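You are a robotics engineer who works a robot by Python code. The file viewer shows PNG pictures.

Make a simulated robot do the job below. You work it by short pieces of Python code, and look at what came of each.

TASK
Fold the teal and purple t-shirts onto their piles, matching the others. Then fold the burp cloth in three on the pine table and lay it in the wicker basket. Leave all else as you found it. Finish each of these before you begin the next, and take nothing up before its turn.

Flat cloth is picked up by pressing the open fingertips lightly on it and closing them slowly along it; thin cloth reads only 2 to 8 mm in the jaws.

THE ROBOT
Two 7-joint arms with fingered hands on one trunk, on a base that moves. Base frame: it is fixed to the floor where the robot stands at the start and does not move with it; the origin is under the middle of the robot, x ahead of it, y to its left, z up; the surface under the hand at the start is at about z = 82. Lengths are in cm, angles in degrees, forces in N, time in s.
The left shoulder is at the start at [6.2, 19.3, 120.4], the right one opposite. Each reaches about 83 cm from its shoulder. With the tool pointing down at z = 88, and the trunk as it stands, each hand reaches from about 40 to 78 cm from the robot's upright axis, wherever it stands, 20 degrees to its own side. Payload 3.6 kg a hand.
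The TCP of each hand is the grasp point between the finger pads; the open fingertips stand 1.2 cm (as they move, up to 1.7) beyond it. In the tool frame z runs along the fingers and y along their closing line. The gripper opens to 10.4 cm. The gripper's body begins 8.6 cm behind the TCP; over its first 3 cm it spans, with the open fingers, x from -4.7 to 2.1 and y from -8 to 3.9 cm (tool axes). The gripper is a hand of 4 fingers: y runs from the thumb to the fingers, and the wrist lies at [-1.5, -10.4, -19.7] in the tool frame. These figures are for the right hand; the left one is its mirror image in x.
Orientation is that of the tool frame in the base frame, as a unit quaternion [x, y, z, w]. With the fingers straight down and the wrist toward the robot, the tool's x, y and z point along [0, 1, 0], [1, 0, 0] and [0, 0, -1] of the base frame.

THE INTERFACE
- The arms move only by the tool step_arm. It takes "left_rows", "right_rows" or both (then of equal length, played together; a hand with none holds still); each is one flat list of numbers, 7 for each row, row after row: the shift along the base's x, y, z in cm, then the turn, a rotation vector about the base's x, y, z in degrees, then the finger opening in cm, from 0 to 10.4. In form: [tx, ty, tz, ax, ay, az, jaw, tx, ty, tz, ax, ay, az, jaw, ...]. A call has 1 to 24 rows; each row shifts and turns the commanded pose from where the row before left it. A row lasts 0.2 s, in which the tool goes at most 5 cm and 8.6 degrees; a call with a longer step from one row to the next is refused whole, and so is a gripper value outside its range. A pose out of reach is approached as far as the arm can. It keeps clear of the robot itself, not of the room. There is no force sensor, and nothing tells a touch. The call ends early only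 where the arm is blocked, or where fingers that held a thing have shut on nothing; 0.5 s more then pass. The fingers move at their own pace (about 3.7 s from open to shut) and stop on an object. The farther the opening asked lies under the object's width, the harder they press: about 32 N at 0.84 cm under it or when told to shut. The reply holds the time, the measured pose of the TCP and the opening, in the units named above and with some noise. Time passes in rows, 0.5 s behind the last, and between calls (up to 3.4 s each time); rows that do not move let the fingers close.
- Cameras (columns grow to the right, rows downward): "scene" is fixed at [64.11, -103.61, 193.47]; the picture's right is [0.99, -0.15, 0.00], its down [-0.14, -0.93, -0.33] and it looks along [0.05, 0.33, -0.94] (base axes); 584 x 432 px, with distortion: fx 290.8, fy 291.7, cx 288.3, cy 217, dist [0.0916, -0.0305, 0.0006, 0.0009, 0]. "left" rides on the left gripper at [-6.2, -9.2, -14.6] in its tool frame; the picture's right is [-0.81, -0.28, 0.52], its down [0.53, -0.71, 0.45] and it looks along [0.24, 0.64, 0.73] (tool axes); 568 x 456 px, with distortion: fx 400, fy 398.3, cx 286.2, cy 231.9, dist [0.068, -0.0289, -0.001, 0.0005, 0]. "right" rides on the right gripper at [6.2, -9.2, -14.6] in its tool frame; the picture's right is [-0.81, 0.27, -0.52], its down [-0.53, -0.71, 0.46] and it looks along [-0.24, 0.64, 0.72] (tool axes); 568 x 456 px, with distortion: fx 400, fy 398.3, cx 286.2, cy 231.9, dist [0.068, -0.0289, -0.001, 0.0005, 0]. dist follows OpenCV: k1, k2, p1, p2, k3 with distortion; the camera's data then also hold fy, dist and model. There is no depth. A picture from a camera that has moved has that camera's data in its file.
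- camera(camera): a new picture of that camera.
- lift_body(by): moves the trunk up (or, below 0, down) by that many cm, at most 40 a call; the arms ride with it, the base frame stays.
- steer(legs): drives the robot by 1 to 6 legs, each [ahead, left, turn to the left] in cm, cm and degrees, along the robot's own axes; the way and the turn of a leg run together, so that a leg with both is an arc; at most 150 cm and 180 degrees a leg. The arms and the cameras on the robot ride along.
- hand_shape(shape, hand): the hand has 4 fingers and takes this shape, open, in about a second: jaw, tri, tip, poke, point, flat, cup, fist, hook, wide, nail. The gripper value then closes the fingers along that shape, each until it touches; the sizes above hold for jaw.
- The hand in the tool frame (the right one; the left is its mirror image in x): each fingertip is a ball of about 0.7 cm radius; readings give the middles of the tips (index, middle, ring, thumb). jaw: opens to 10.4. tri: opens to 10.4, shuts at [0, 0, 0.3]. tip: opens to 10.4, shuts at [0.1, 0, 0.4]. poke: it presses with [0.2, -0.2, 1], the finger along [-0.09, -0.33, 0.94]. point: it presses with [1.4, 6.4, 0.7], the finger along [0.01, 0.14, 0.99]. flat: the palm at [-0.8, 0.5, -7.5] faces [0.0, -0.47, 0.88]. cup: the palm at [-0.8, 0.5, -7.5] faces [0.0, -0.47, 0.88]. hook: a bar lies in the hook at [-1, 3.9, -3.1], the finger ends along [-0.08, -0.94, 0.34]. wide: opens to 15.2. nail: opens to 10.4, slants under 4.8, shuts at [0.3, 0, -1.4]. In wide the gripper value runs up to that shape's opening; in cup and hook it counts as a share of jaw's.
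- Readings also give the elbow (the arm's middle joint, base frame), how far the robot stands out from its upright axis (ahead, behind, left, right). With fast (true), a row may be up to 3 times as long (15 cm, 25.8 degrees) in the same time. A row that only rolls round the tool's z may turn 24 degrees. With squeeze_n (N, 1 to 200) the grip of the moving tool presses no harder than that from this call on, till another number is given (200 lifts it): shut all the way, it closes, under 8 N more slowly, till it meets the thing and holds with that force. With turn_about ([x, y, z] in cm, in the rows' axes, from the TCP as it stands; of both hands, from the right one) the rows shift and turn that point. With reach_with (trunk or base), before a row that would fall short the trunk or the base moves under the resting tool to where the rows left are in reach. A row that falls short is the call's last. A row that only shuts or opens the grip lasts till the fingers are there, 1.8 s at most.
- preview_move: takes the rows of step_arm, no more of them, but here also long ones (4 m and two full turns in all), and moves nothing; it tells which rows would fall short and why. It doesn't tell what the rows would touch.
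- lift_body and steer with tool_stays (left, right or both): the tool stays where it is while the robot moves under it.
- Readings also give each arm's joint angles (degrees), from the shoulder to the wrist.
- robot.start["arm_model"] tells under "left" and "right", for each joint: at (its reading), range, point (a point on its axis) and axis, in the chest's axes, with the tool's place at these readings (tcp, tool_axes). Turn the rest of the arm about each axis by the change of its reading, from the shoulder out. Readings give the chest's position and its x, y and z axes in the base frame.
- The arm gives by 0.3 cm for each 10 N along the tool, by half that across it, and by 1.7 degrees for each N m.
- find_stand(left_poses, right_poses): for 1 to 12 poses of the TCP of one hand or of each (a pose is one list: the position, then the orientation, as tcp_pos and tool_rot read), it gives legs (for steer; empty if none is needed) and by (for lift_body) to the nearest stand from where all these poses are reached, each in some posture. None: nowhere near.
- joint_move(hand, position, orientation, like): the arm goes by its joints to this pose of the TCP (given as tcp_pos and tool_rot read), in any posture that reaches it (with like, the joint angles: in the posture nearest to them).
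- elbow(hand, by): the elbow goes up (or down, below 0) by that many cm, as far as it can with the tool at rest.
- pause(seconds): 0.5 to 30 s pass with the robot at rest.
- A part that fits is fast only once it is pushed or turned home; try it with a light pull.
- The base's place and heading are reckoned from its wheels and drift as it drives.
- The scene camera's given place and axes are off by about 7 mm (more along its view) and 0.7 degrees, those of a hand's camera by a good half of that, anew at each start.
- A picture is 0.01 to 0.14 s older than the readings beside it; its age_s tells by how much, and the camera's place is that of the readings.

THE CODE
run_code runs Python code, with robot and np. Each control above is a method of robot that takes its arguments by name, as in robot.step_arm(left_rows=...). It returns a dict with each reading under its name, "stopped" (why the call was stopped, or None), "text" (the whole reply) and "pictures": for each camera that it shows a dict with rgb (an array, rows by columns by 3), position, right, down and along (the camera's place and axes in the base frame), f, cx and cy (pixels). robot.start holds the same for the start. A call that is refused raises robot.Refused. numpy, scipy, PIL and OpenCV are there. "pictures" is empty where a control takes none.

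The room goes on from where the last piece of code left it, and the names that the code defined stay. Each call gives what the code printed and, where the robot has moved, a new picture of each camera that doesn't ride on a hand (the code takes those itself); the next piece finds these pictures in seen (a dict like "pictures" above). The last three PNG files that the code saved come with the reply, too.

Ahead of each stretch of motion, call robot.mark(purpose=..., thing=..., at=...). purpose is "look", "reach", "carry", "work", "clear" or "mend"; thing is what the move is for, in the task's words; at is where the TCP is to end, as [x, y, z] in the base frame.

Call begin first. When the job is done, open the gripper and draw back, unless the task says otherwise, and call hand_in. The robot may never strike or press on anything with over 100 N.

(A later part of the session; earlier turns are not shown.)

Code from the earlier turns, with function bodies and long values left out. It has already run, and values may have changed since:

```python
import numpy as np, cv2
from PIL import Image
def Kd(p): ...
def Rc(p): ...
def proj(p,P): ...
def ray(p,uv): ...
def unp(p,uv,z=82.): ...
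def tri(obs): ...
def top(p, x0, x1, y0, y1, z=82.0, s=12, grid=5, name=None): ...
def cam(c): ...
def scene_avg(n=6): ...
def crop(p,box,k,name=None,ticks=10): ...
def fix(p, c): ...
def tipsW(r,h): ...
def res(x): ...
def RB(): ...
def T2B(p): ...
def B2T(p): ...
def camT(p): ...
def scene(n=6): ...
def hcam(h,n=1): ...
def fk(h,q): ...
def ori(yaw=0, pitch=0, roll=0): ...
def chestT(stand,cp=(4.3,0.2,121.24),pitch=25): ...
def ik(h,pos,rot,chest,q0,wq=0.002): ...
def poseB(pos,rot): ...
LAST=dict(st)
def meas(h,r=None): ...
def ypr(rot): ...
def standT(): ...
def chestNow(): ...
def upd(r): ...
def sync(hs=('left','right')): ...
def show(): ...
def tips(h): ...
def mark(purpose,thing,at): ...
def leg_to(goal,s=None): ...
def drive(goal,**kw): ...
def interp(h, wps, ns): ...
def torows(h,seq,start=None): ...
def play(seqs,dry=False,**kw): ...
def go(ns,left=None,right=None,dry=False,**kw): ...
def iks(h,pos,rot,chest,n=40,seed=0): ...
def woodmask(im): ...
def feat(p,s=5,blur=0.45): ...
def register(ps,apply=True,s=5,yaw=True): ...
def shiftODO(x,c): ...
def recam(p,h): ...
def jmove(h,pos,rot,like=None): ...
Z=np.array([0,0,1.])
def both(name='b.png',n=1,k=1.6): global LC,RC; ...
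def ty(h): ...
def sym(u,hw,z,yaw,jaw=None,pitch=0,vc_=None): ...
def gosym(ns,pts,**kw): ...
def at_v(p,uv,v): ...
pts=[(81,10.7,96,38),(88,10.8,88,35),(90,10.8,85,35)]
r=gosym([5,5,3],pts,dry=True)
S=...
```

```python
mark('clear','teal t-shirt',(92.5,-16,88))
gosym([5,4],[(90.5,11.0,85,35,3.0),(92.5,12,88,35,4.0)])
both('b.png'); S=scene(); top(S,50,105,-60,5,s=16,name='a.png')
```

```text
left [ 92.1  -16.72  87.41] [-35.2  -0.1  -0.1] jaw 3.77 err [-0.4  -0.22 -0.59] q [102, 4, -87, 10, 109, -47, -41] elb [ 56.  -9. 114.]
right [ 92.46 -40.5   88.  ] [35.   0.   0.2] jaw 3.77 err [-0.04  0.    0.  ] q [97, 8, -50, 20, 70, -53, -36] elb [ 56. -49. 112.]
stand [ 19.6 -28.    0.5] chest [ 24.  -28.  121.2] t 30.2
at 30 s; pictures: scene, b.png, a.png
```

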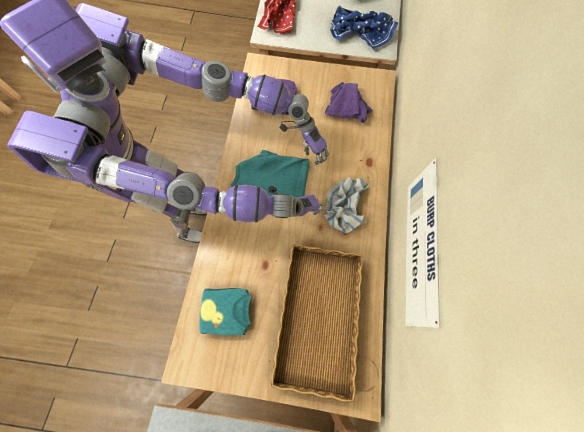

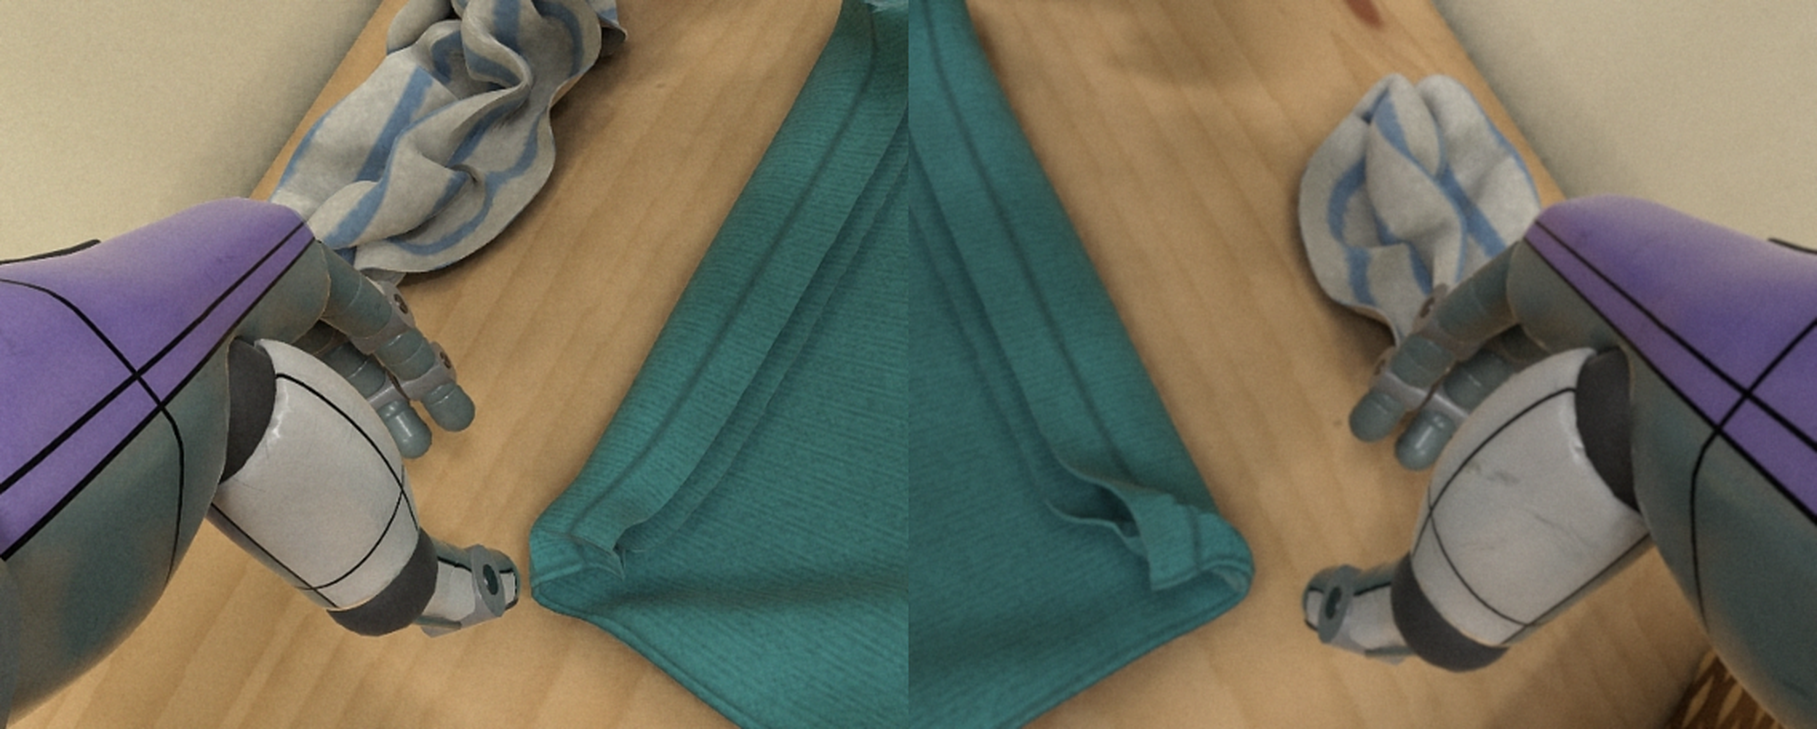

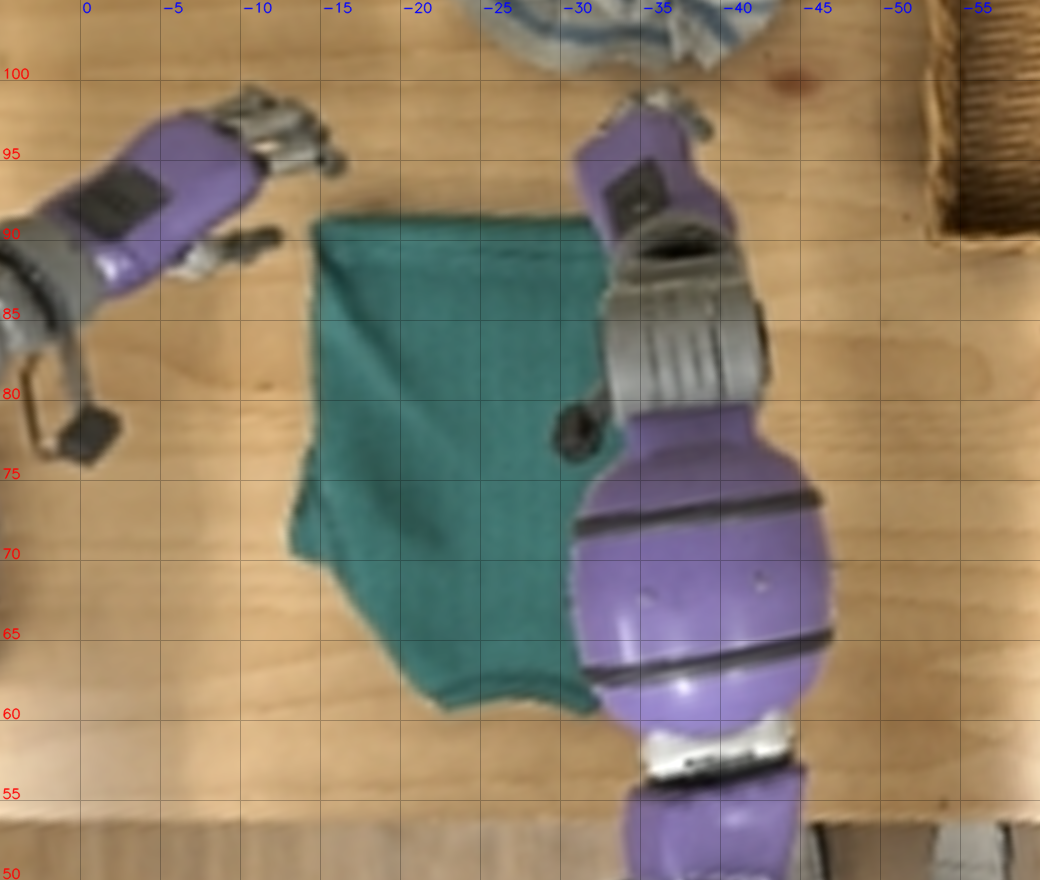

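```python
sync(['left']); both('b.png',n=3)
def enh(im,g=1.0):
    lab=cv2.cvtColor(im,cv2.COLOR_RGB2LAB); lab[...,0]=cv2.createCLAHE(3.0*g,(4,4)).apply(lab[...,0]); return cv2.cvtColor(lab,cv2.COLOR_LAB2RGB)
Image.fromarray(np.vstack([enh(top(LC,79,96,-45,-11,s=36,z=83,grid=2)),enh(top(RC,79,96,-45,-11,s=36,z=83,grid=2))])).save('a.png')
print(LC['position'],RC['position'])
```

```text
[ 80.90519771 -16.43027813 102.16181409] [ 81.45956533 -40.57903129 102.51117932]
at 30 s; pictures: b.png, a.png
```

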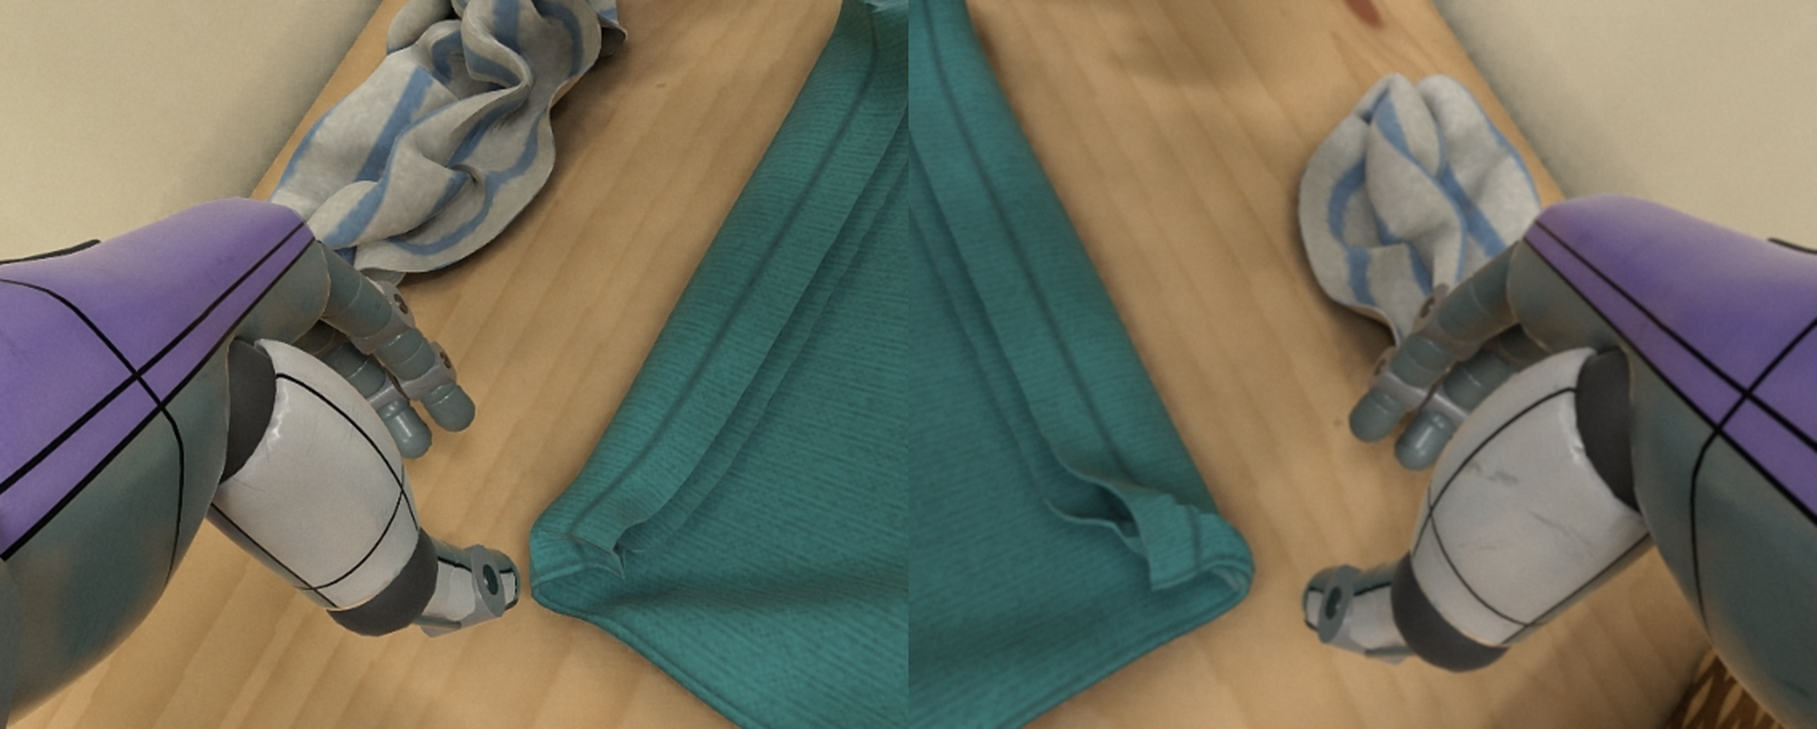

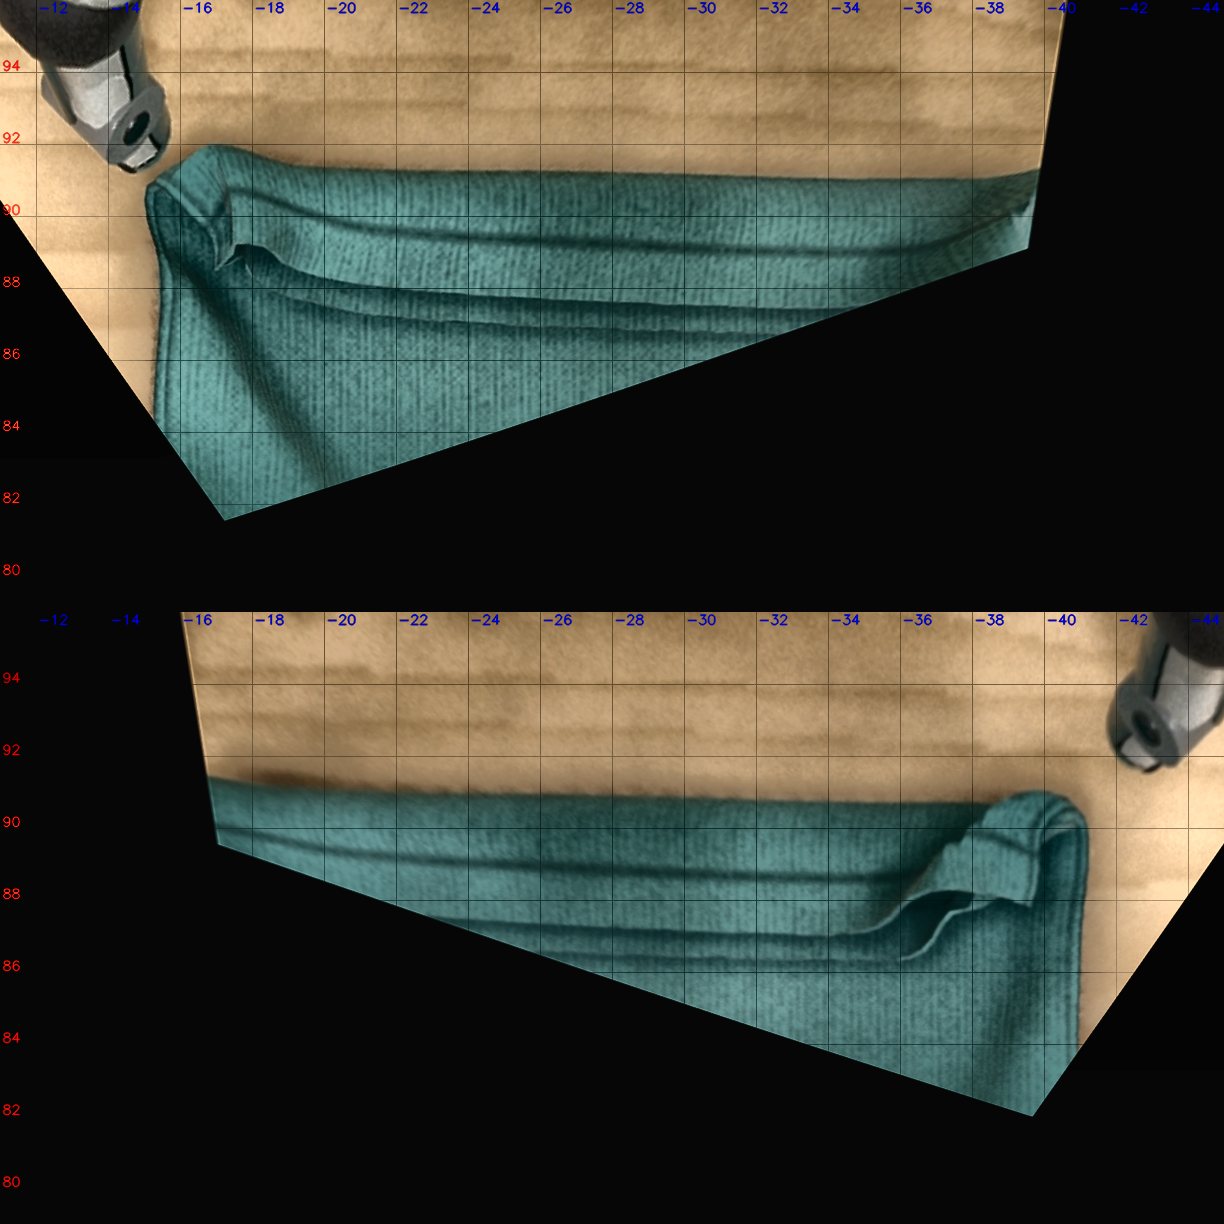

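```python
def thumbTCP(p,rot,jaw): return np.array(p,float)-rot.apply([0,-(jaw/2+0.65),0.33])
oL=ori(-18,27); oR=ori(18,27)
def th(u,z,vl=-19.3,vr=-38.2,j=3.2): return (thumbTCP((u,vl,z),oL,j),oL,j),(thumbTCP((u,vr,z),oR,j),oR,j)
def gopair(ns,w,**kw): return go(ns,left=[x[0] for x in w],right=[x[1] for x in w],**kw)
w=[th(85,86.5),th(84.8,83.3),th(90.5,83.3)]
r=gopair([6,3,6],w,dry=True)
if 'every row' in r['text']:
    mark('mend','teal t-shirt',th(95,83.3)[0][0])
    gopair([6,3,6],w)
    both('b.png'); print(tips('left')[3],tips('right')[3])
```

```text
left rows 15 max step 1.62 5.3
right rows 15 max step 1.67 5.3
every row is in reach
left fingertips at the last pose, as now bent (base frame): [[84.7, -47.1, 85.5], [85.6, -45.7, 85.5], [86.5, -44.4, 85.9], [81.0, -43.7, 83.1]]
right fingertips at the last pose, as now bent (base frame): [[80.3, -61.5, 85.5], [80.3, -63.2, 85.5], [80.3, -64.8, 85.8], [75.4, -62.3, 83.1]]
left [ 92.26 -19.94  84.7 ] [-18.   27.1   0.1] jaw 3.15 err [-0.   -0.06  0.08] q [89, 24, -87, 60, 9, -20, 71] elb [ 52.   2. 107.]
right [ 92.21 -37.55  84.55] [18.2 27.1 -0.2] jaw 3.15 err [-0.06  0.07 -0.07] q [72, 22, -52, 62, 23, -24, 27] elb [ 49. -57. 101.]
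stand [ 19.6 -28.    0.5] chest [ 24.1 -28.  121.2] t 34.5
[ 90.31815499 -19.30414258  83.36318241] [ 90.29095844 -38.25739733  83.22642416]
at 34 s; pictures: scene, b.png
```

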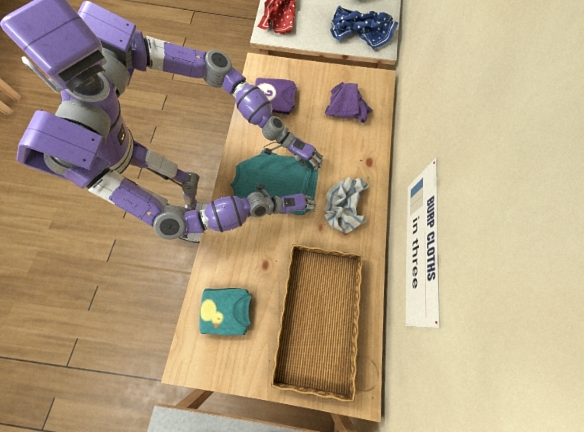

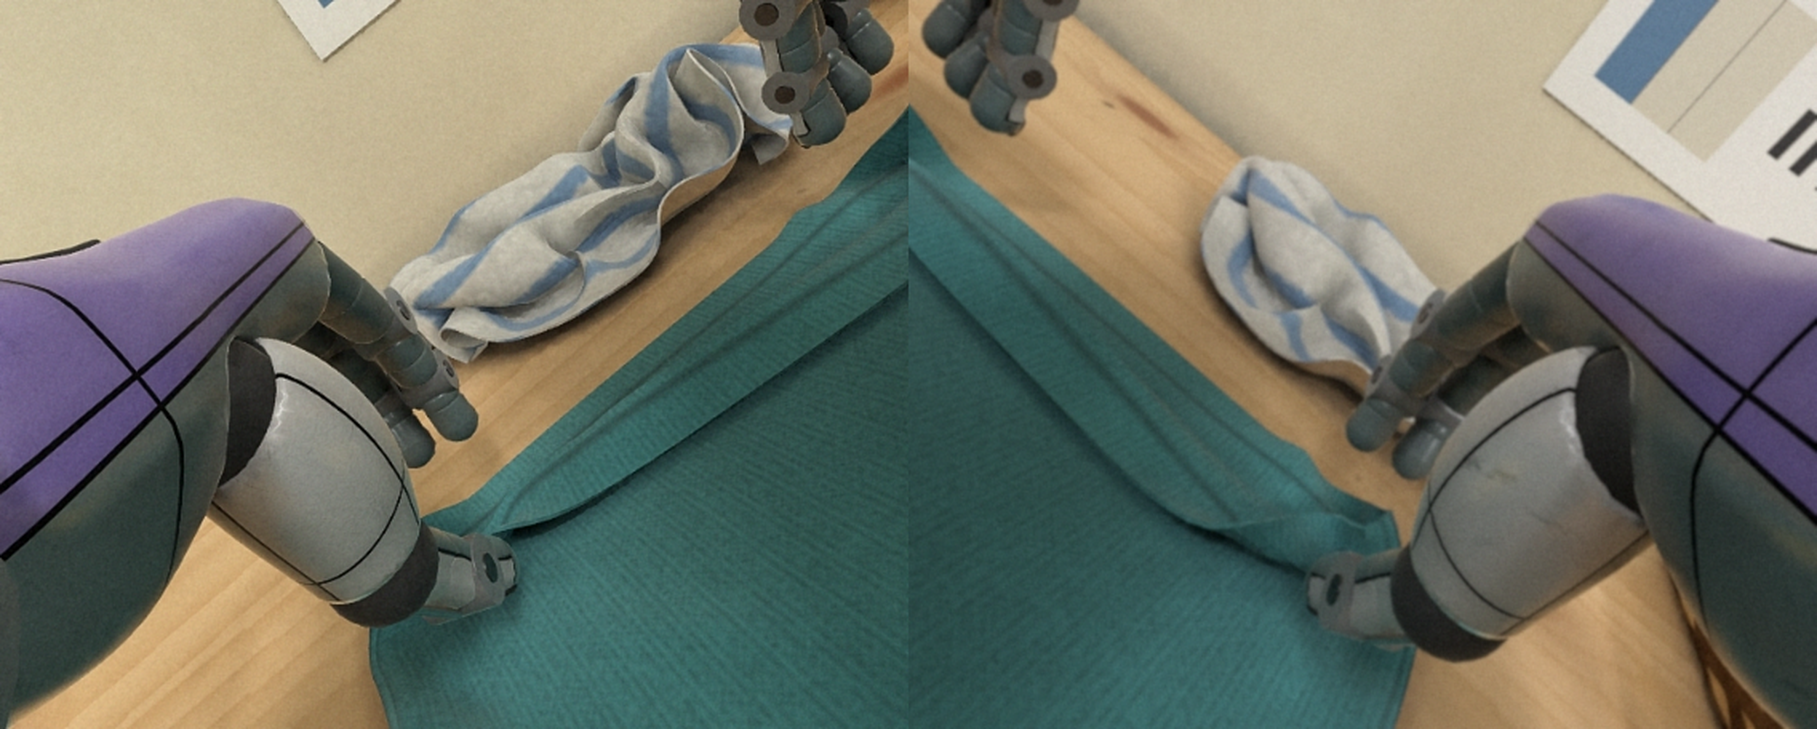

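```python
w=[th(95,83.2,-19.8,-37.2,2.6)]
r=gopair([6],w,dry=True)
if 'every row' in r['text']:
    gopair([6],w)
    both('b.png'); print(tips('left')[3],tips('right')[3]); S=scene(); top(S,50,105,-60,5,s=16,name='a.png')
```

```text
left rows 6 max step 0.71 0.0
right rows 6 max step 0.73 0.0
every row is in reach
left fingertips at the last pose, as now bent (base frame): [[88.3, -48.6, 85.1], [89.3, -47.2, 85.1], [90.1, -45.8, 85.5], [85.1, -45.6, 83.0]]
right fingertips at the last pose, as now bent (base frame): [[84.3, -61.9, 85.1], [84.3, -63.6, 85.1], [84.2, -65.2, 85.5], [80.0, -62.5, 83.0]]
left [ 96.52 -20.24  84.43] [-18.   27.1   0.1] jaw 2.67 err [0.01 0.05 0.05] q [94, 13, -96, 36, 21, -7, 68] elb [ 55.  -4. 109.]
right [ 96.49 -36.63  84.35] [18.3 27.1 -0.3] jaw 2.7 err [-0.02  0.08 -0.03] q [83, 14, -62, 40, 40, -14, 17] elb [ 53. -52. 105.]
stand [ 19.6 -28.    0.5] chest [ 24.  -28.1 121.2] t 36.2
[ 94.77306698 -19.74080753  83.16662508] [ 94.81607272 -37.09948802  83.07711641]
at 36 s; pictures: scene, b.png, a.png
```

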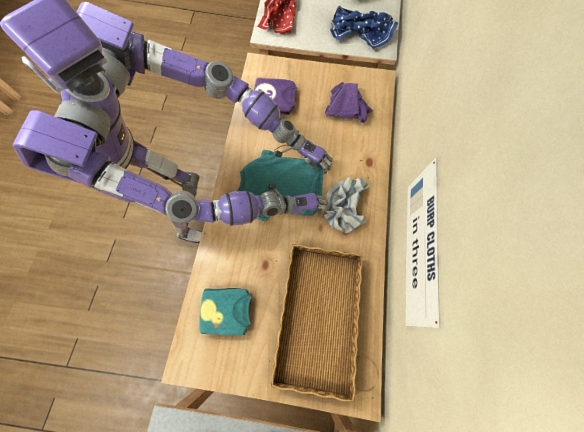

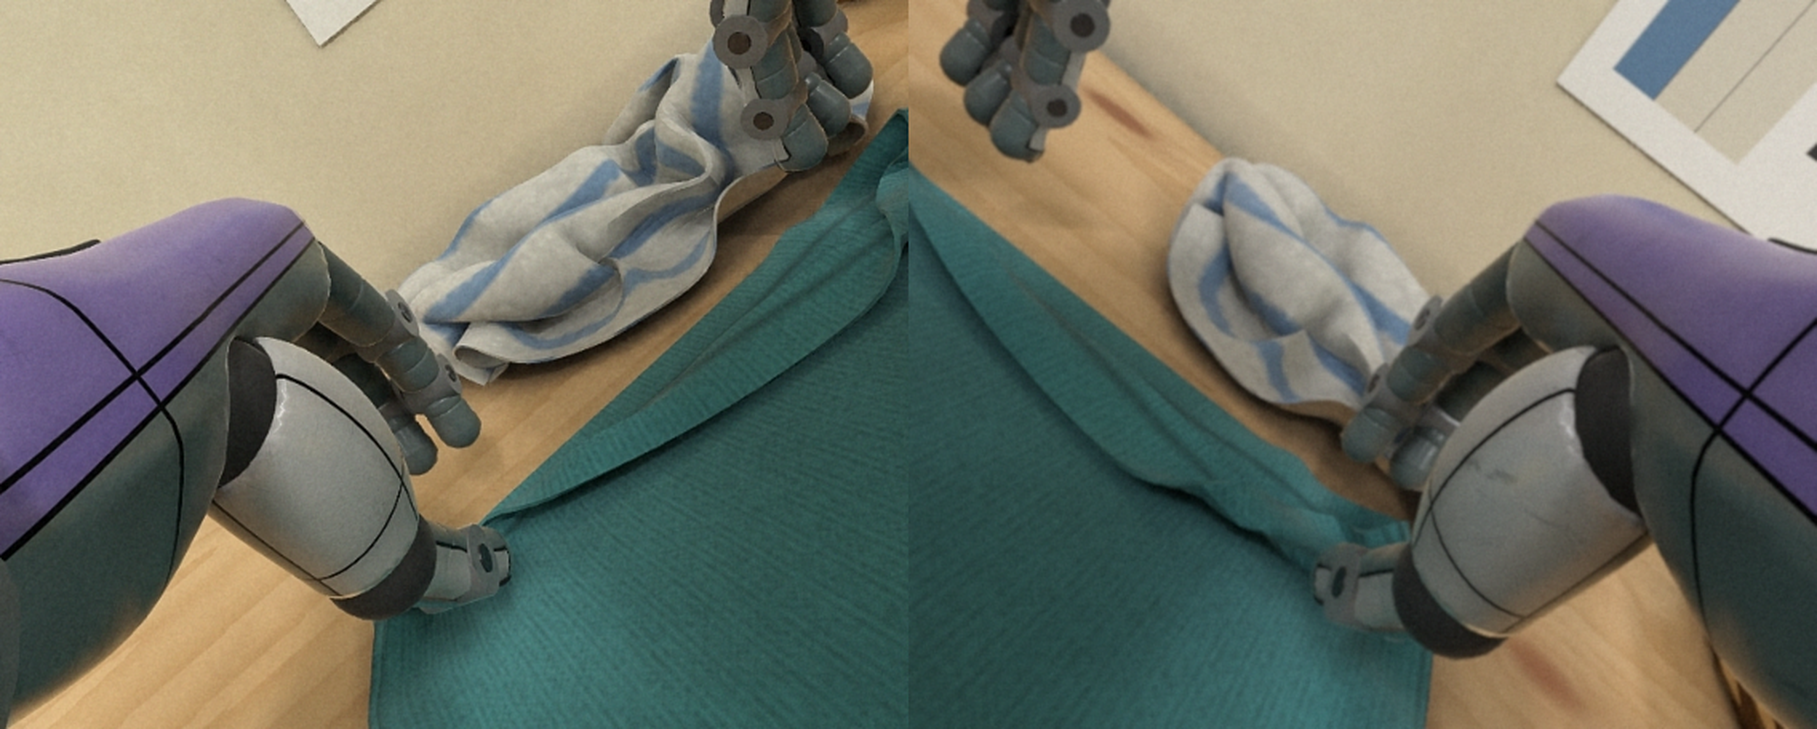

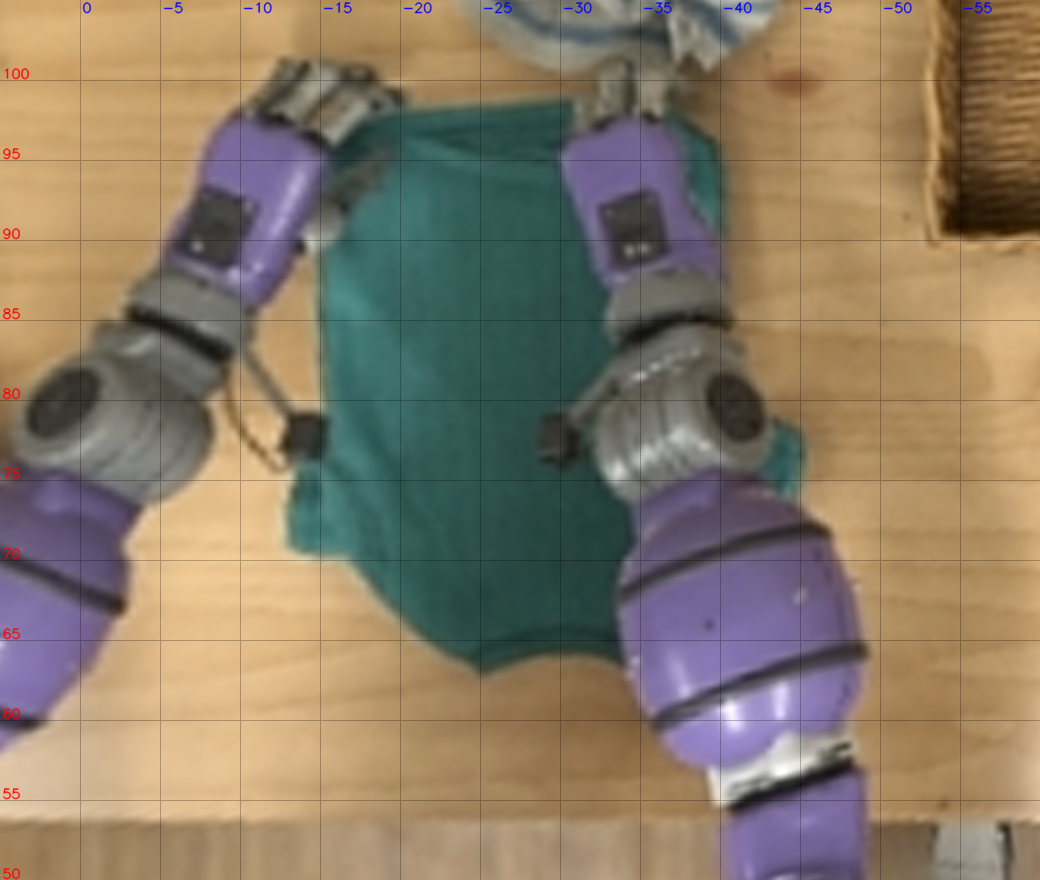

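```python
mark('reach','teal t-shirt',(70,-10,95))
args=dict(left=[((95,-19,88.5),ori(-18,24),3),((84,-13,94),ori(-15,10),3),((69,-9,96),ori(-10,0),3)],
          right=[((95,-38,88.5),ori(18,24),3),((84,-47,94),ori(15,10),3),((70,-54,96),ori(10,0),3)])
r=go([2,4,5],dry=True,**args)
if 'every row' in r['text']:
    go([2,4,5],**args)
    both('b.png',n=2); S=scene(); 
    Image.fromarray(np.hstack([top(S,54,104,-55,-2,s=12,z=82.4),top(LC,54,104,-55,-2,s=12,z=82.4),top(RC,54,104,-55,-2,s=12,z=82.4)])).save('a.png')
```

```text
left rows 11 max step 3.91 3.6
right rows 11 max step 4.43 3.6
every row is in reach
left fingertips at the last pose, as now bent (base frame): [[65.3, -29.4, 95.6], [66.1, -27.9, 95.6], [66.9, -26.5, 96.0], [61.8, -27.0, 95.7]]
right fingertips at the last pose, as now bent (base frame): [[53.7, -71.0, 95.6], [53.5, -72.7, 95.6], [53.4, -74.3, 96.0], [49.6, -71.1, 95.7]]
left [69.03 -9.06 96.02] [-10.    0.1   0.1] jaw 2.86 err [ 0.03 -0.06  0.02] q [134, 58, -123, 123, 53, -52, 70] elb [ 43.  17. 125.]
right [ 69.98 -53.93  95.96] [10.2  0.2  0.2] jaw 3.06 err [-0.02  0.07 -0.04] q [75, 69, -53, 119, 56, -65, 38] elb [ 38. -76. 113.]
stand [ 19.6 -28.    0.5] chest [ 24.  -28.1 121.3] t 39.1
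at 39 s; pictures: scene, b.png, a.png
```

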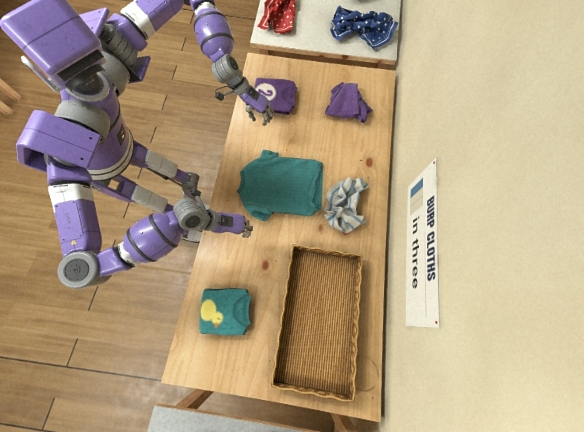

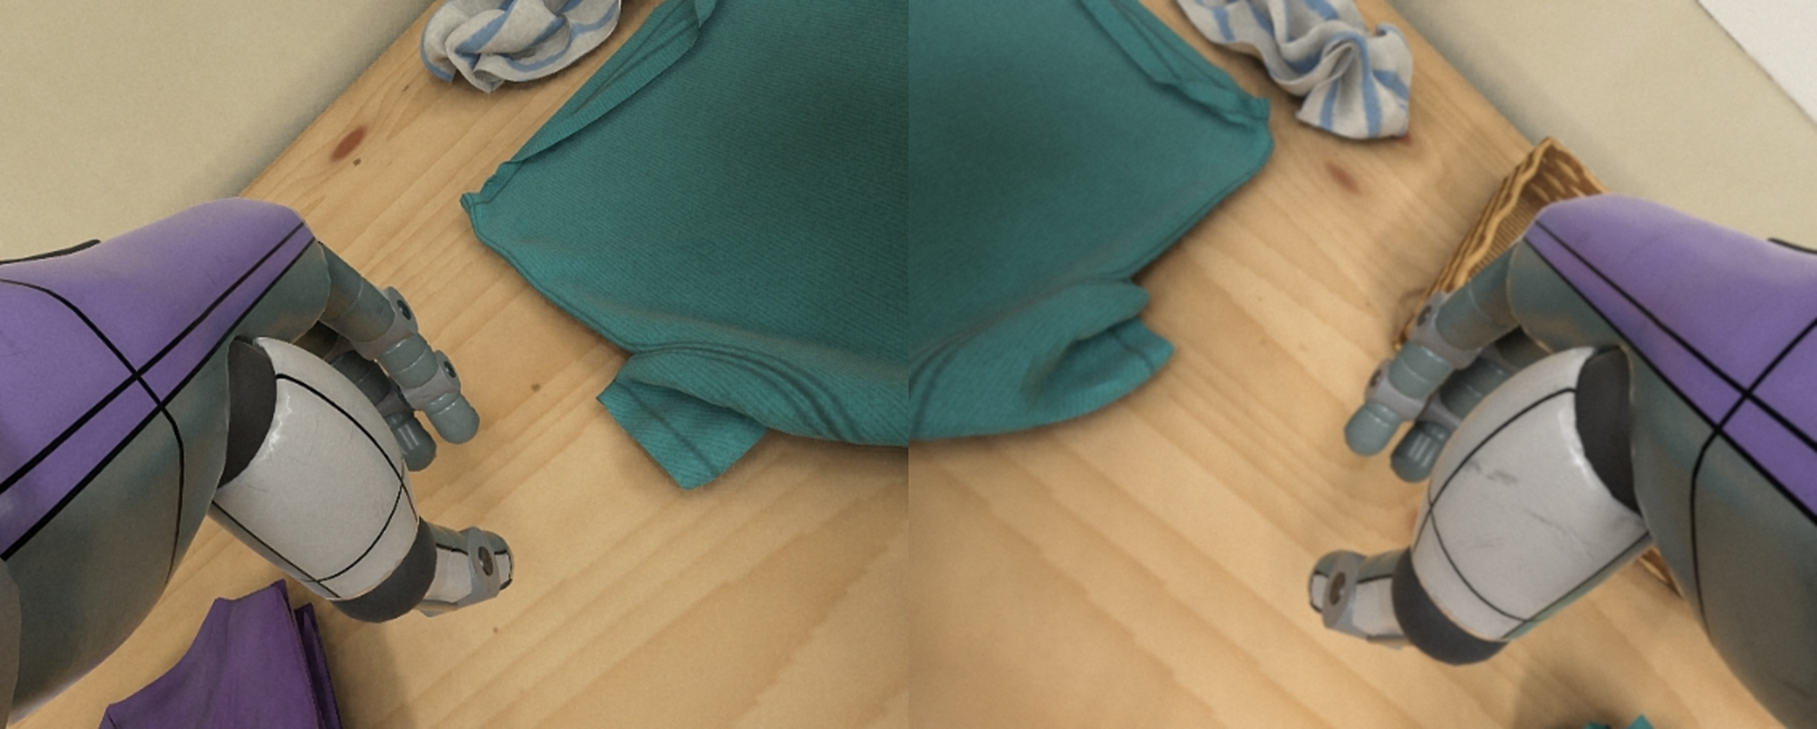

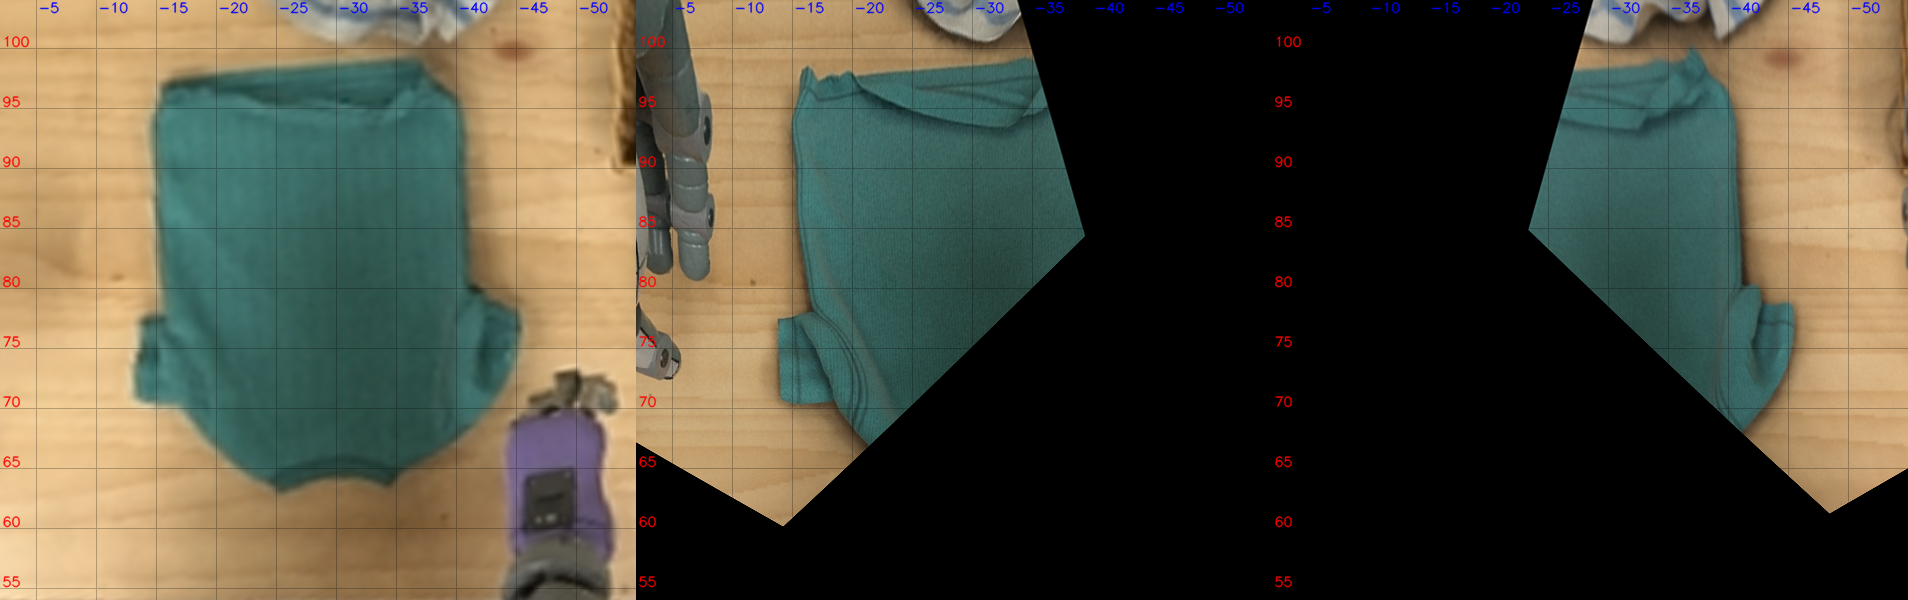

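```python
pl=np.array([73.7,-14.7,0]); pr=np.array([76.7,-44.2,0])
mark('reach','teal t-shirt',pl+83.1*Z)
go([4,2,2],left=[(pl+[-.5,1,87],ori(-2),3.2),(pl+84.2*Z,ori(0),3.2),(pl+83.05*Z,)],right=[(pr+[-.5,-1.5,87],ori(10),1.5),(pr+84.2*Z,),(pr+83.15*Z,)])
both('a.png')
go([7,3],left=[(pl+83.1*Z,None,0),(None,)],squeeze_n=14)
both('b.png'); print(LAST['left_fingertips'])
```

```text
left [ 73.77 -14.76  83.34] [0.2 0.3 0. ] jaw 3.15 err [ 0.07 -0.06  0.29] q [114, 38, -121, 104, 36, -54, 95] elb [ 52.   8. 118.]
right [ 76.71 -44.12  83.33] [10.2  0.2  0.1] jaw 1.44 err [0.01 0.08 0.18] q [72, 44, -62, 97, 36, -60, 43] elb [ 45. -67. 105.]
stand [ 19.6 -28.    0.5] chest [ 24.  -28.  121.2] t 41.2
left [ 73.74 -14.72  83.28] [ 0.2  0.4 -0. ] jaw 0.7 err [ 0.04 -0.02  0.18] q [114, 38, -121, 104, 35, -54, 95] elb [ 52.   9. 118.]
right [ 76.76 -44.13  83.36] [10.2  0.2  0.1] jaw 1.59 err [0.06 0.07 0.21] q [72, 44, -62, 97, 36, -60, 43] elb [ 45. -67. 105.]
stand [ 19.6 -28.    0.5] chest [ 24.  -28.1 121.2] t 43.9
[[-0.56, 1.19, 0.48], [1.06, 0.66, 0.24], [2.66, 0.51, 0.08], [-0.12, -0.26, 0.0]]
at 44 s; pictures: scene, a.png, b.png
```

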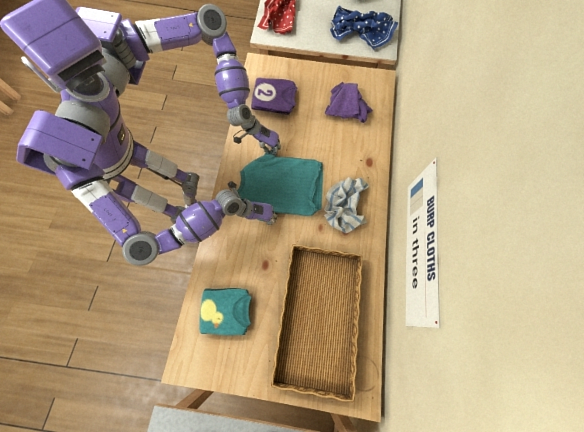

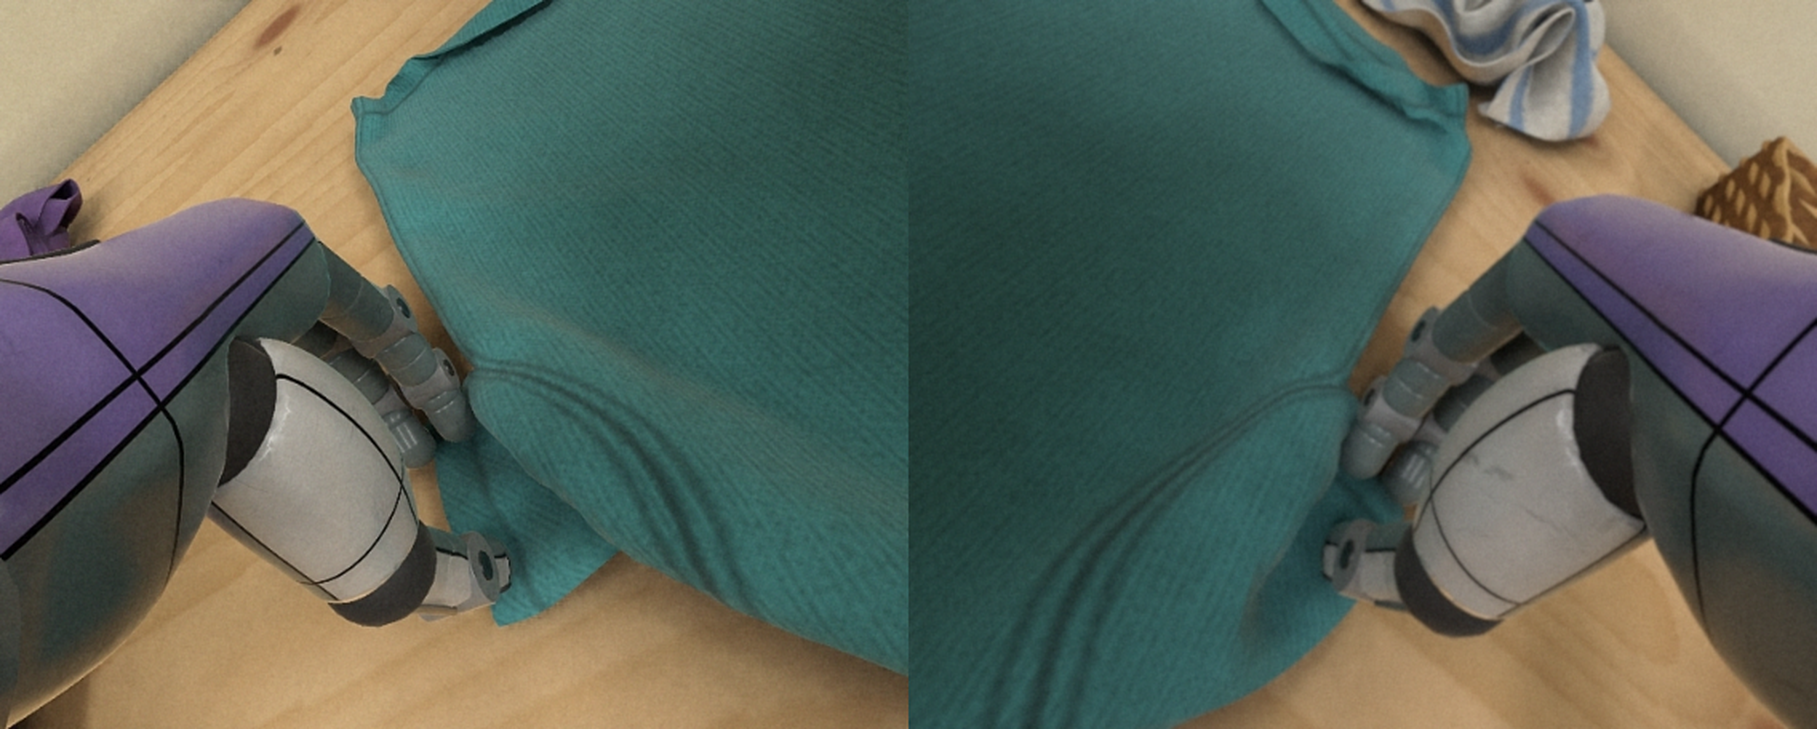

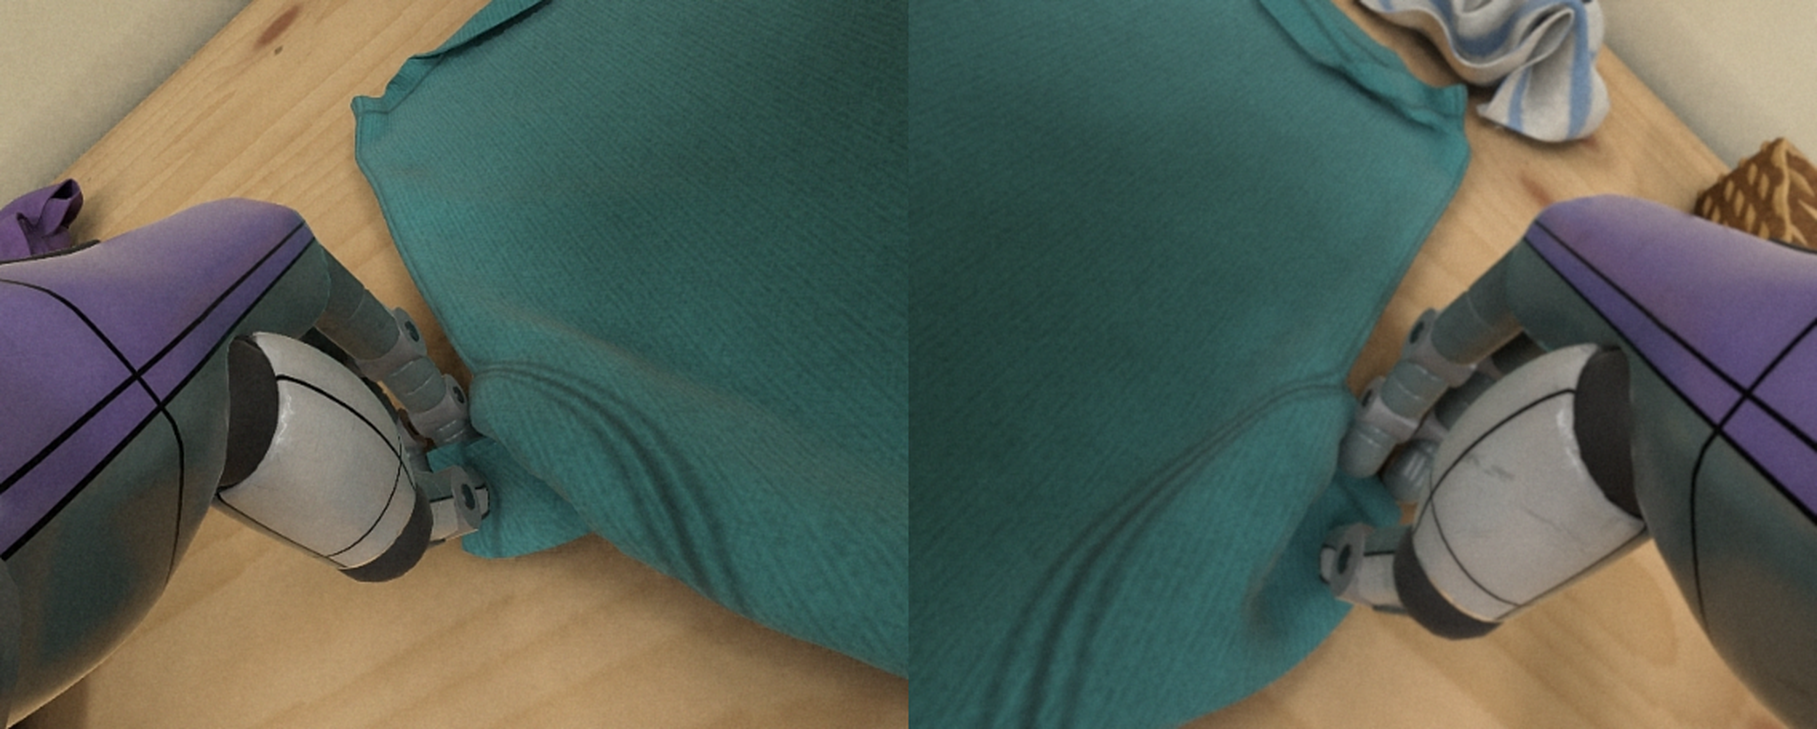

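```python
mark('work','teal t-shirt',(69.3,-9.6,84))
go([7,5],left=[((72.3,-10.0,84.0),ori(-22)),((69.0,-9.3,84.0),ori(-27))],right=[((73.0,-48.6,83.15),ori(-15)),((69.0,-49.2,83.15),ori(-25))])
both('b.png',n=2); S=scene(); 
def three(u0=54,u1=104,v0=-55,v1=-2,s=12,z=82.4):
    Image.fromarray(np.hstack([top(p,u0,u1,v0,v1,s=s,z=z) for p in (S,LC,RC)])).save('a.png')
three()
```

```text
left [69.03 -9.31 84.03] [-26.8   0.3  -0.1] jaw 0.62 err [ 0.03 -0.01  0.03] q [117, 56, -125, 111, 40, -31, 59] elb [ 45.  16. 119.]
right [ 69.03 -49.13  83.3 ] [-25.1   0.1   0.2] jaw 0.88 err [0.03 0.07 0.15] q [62, 48, -58, 115, 19, -87, 82] elb [ 41. -69. 103.]
stand [ 19.6 -28.    0.5] chest [ 24.1 -28.  121.2] t 46.9
at 47 s; pictures: scene, b.png, a.png
```

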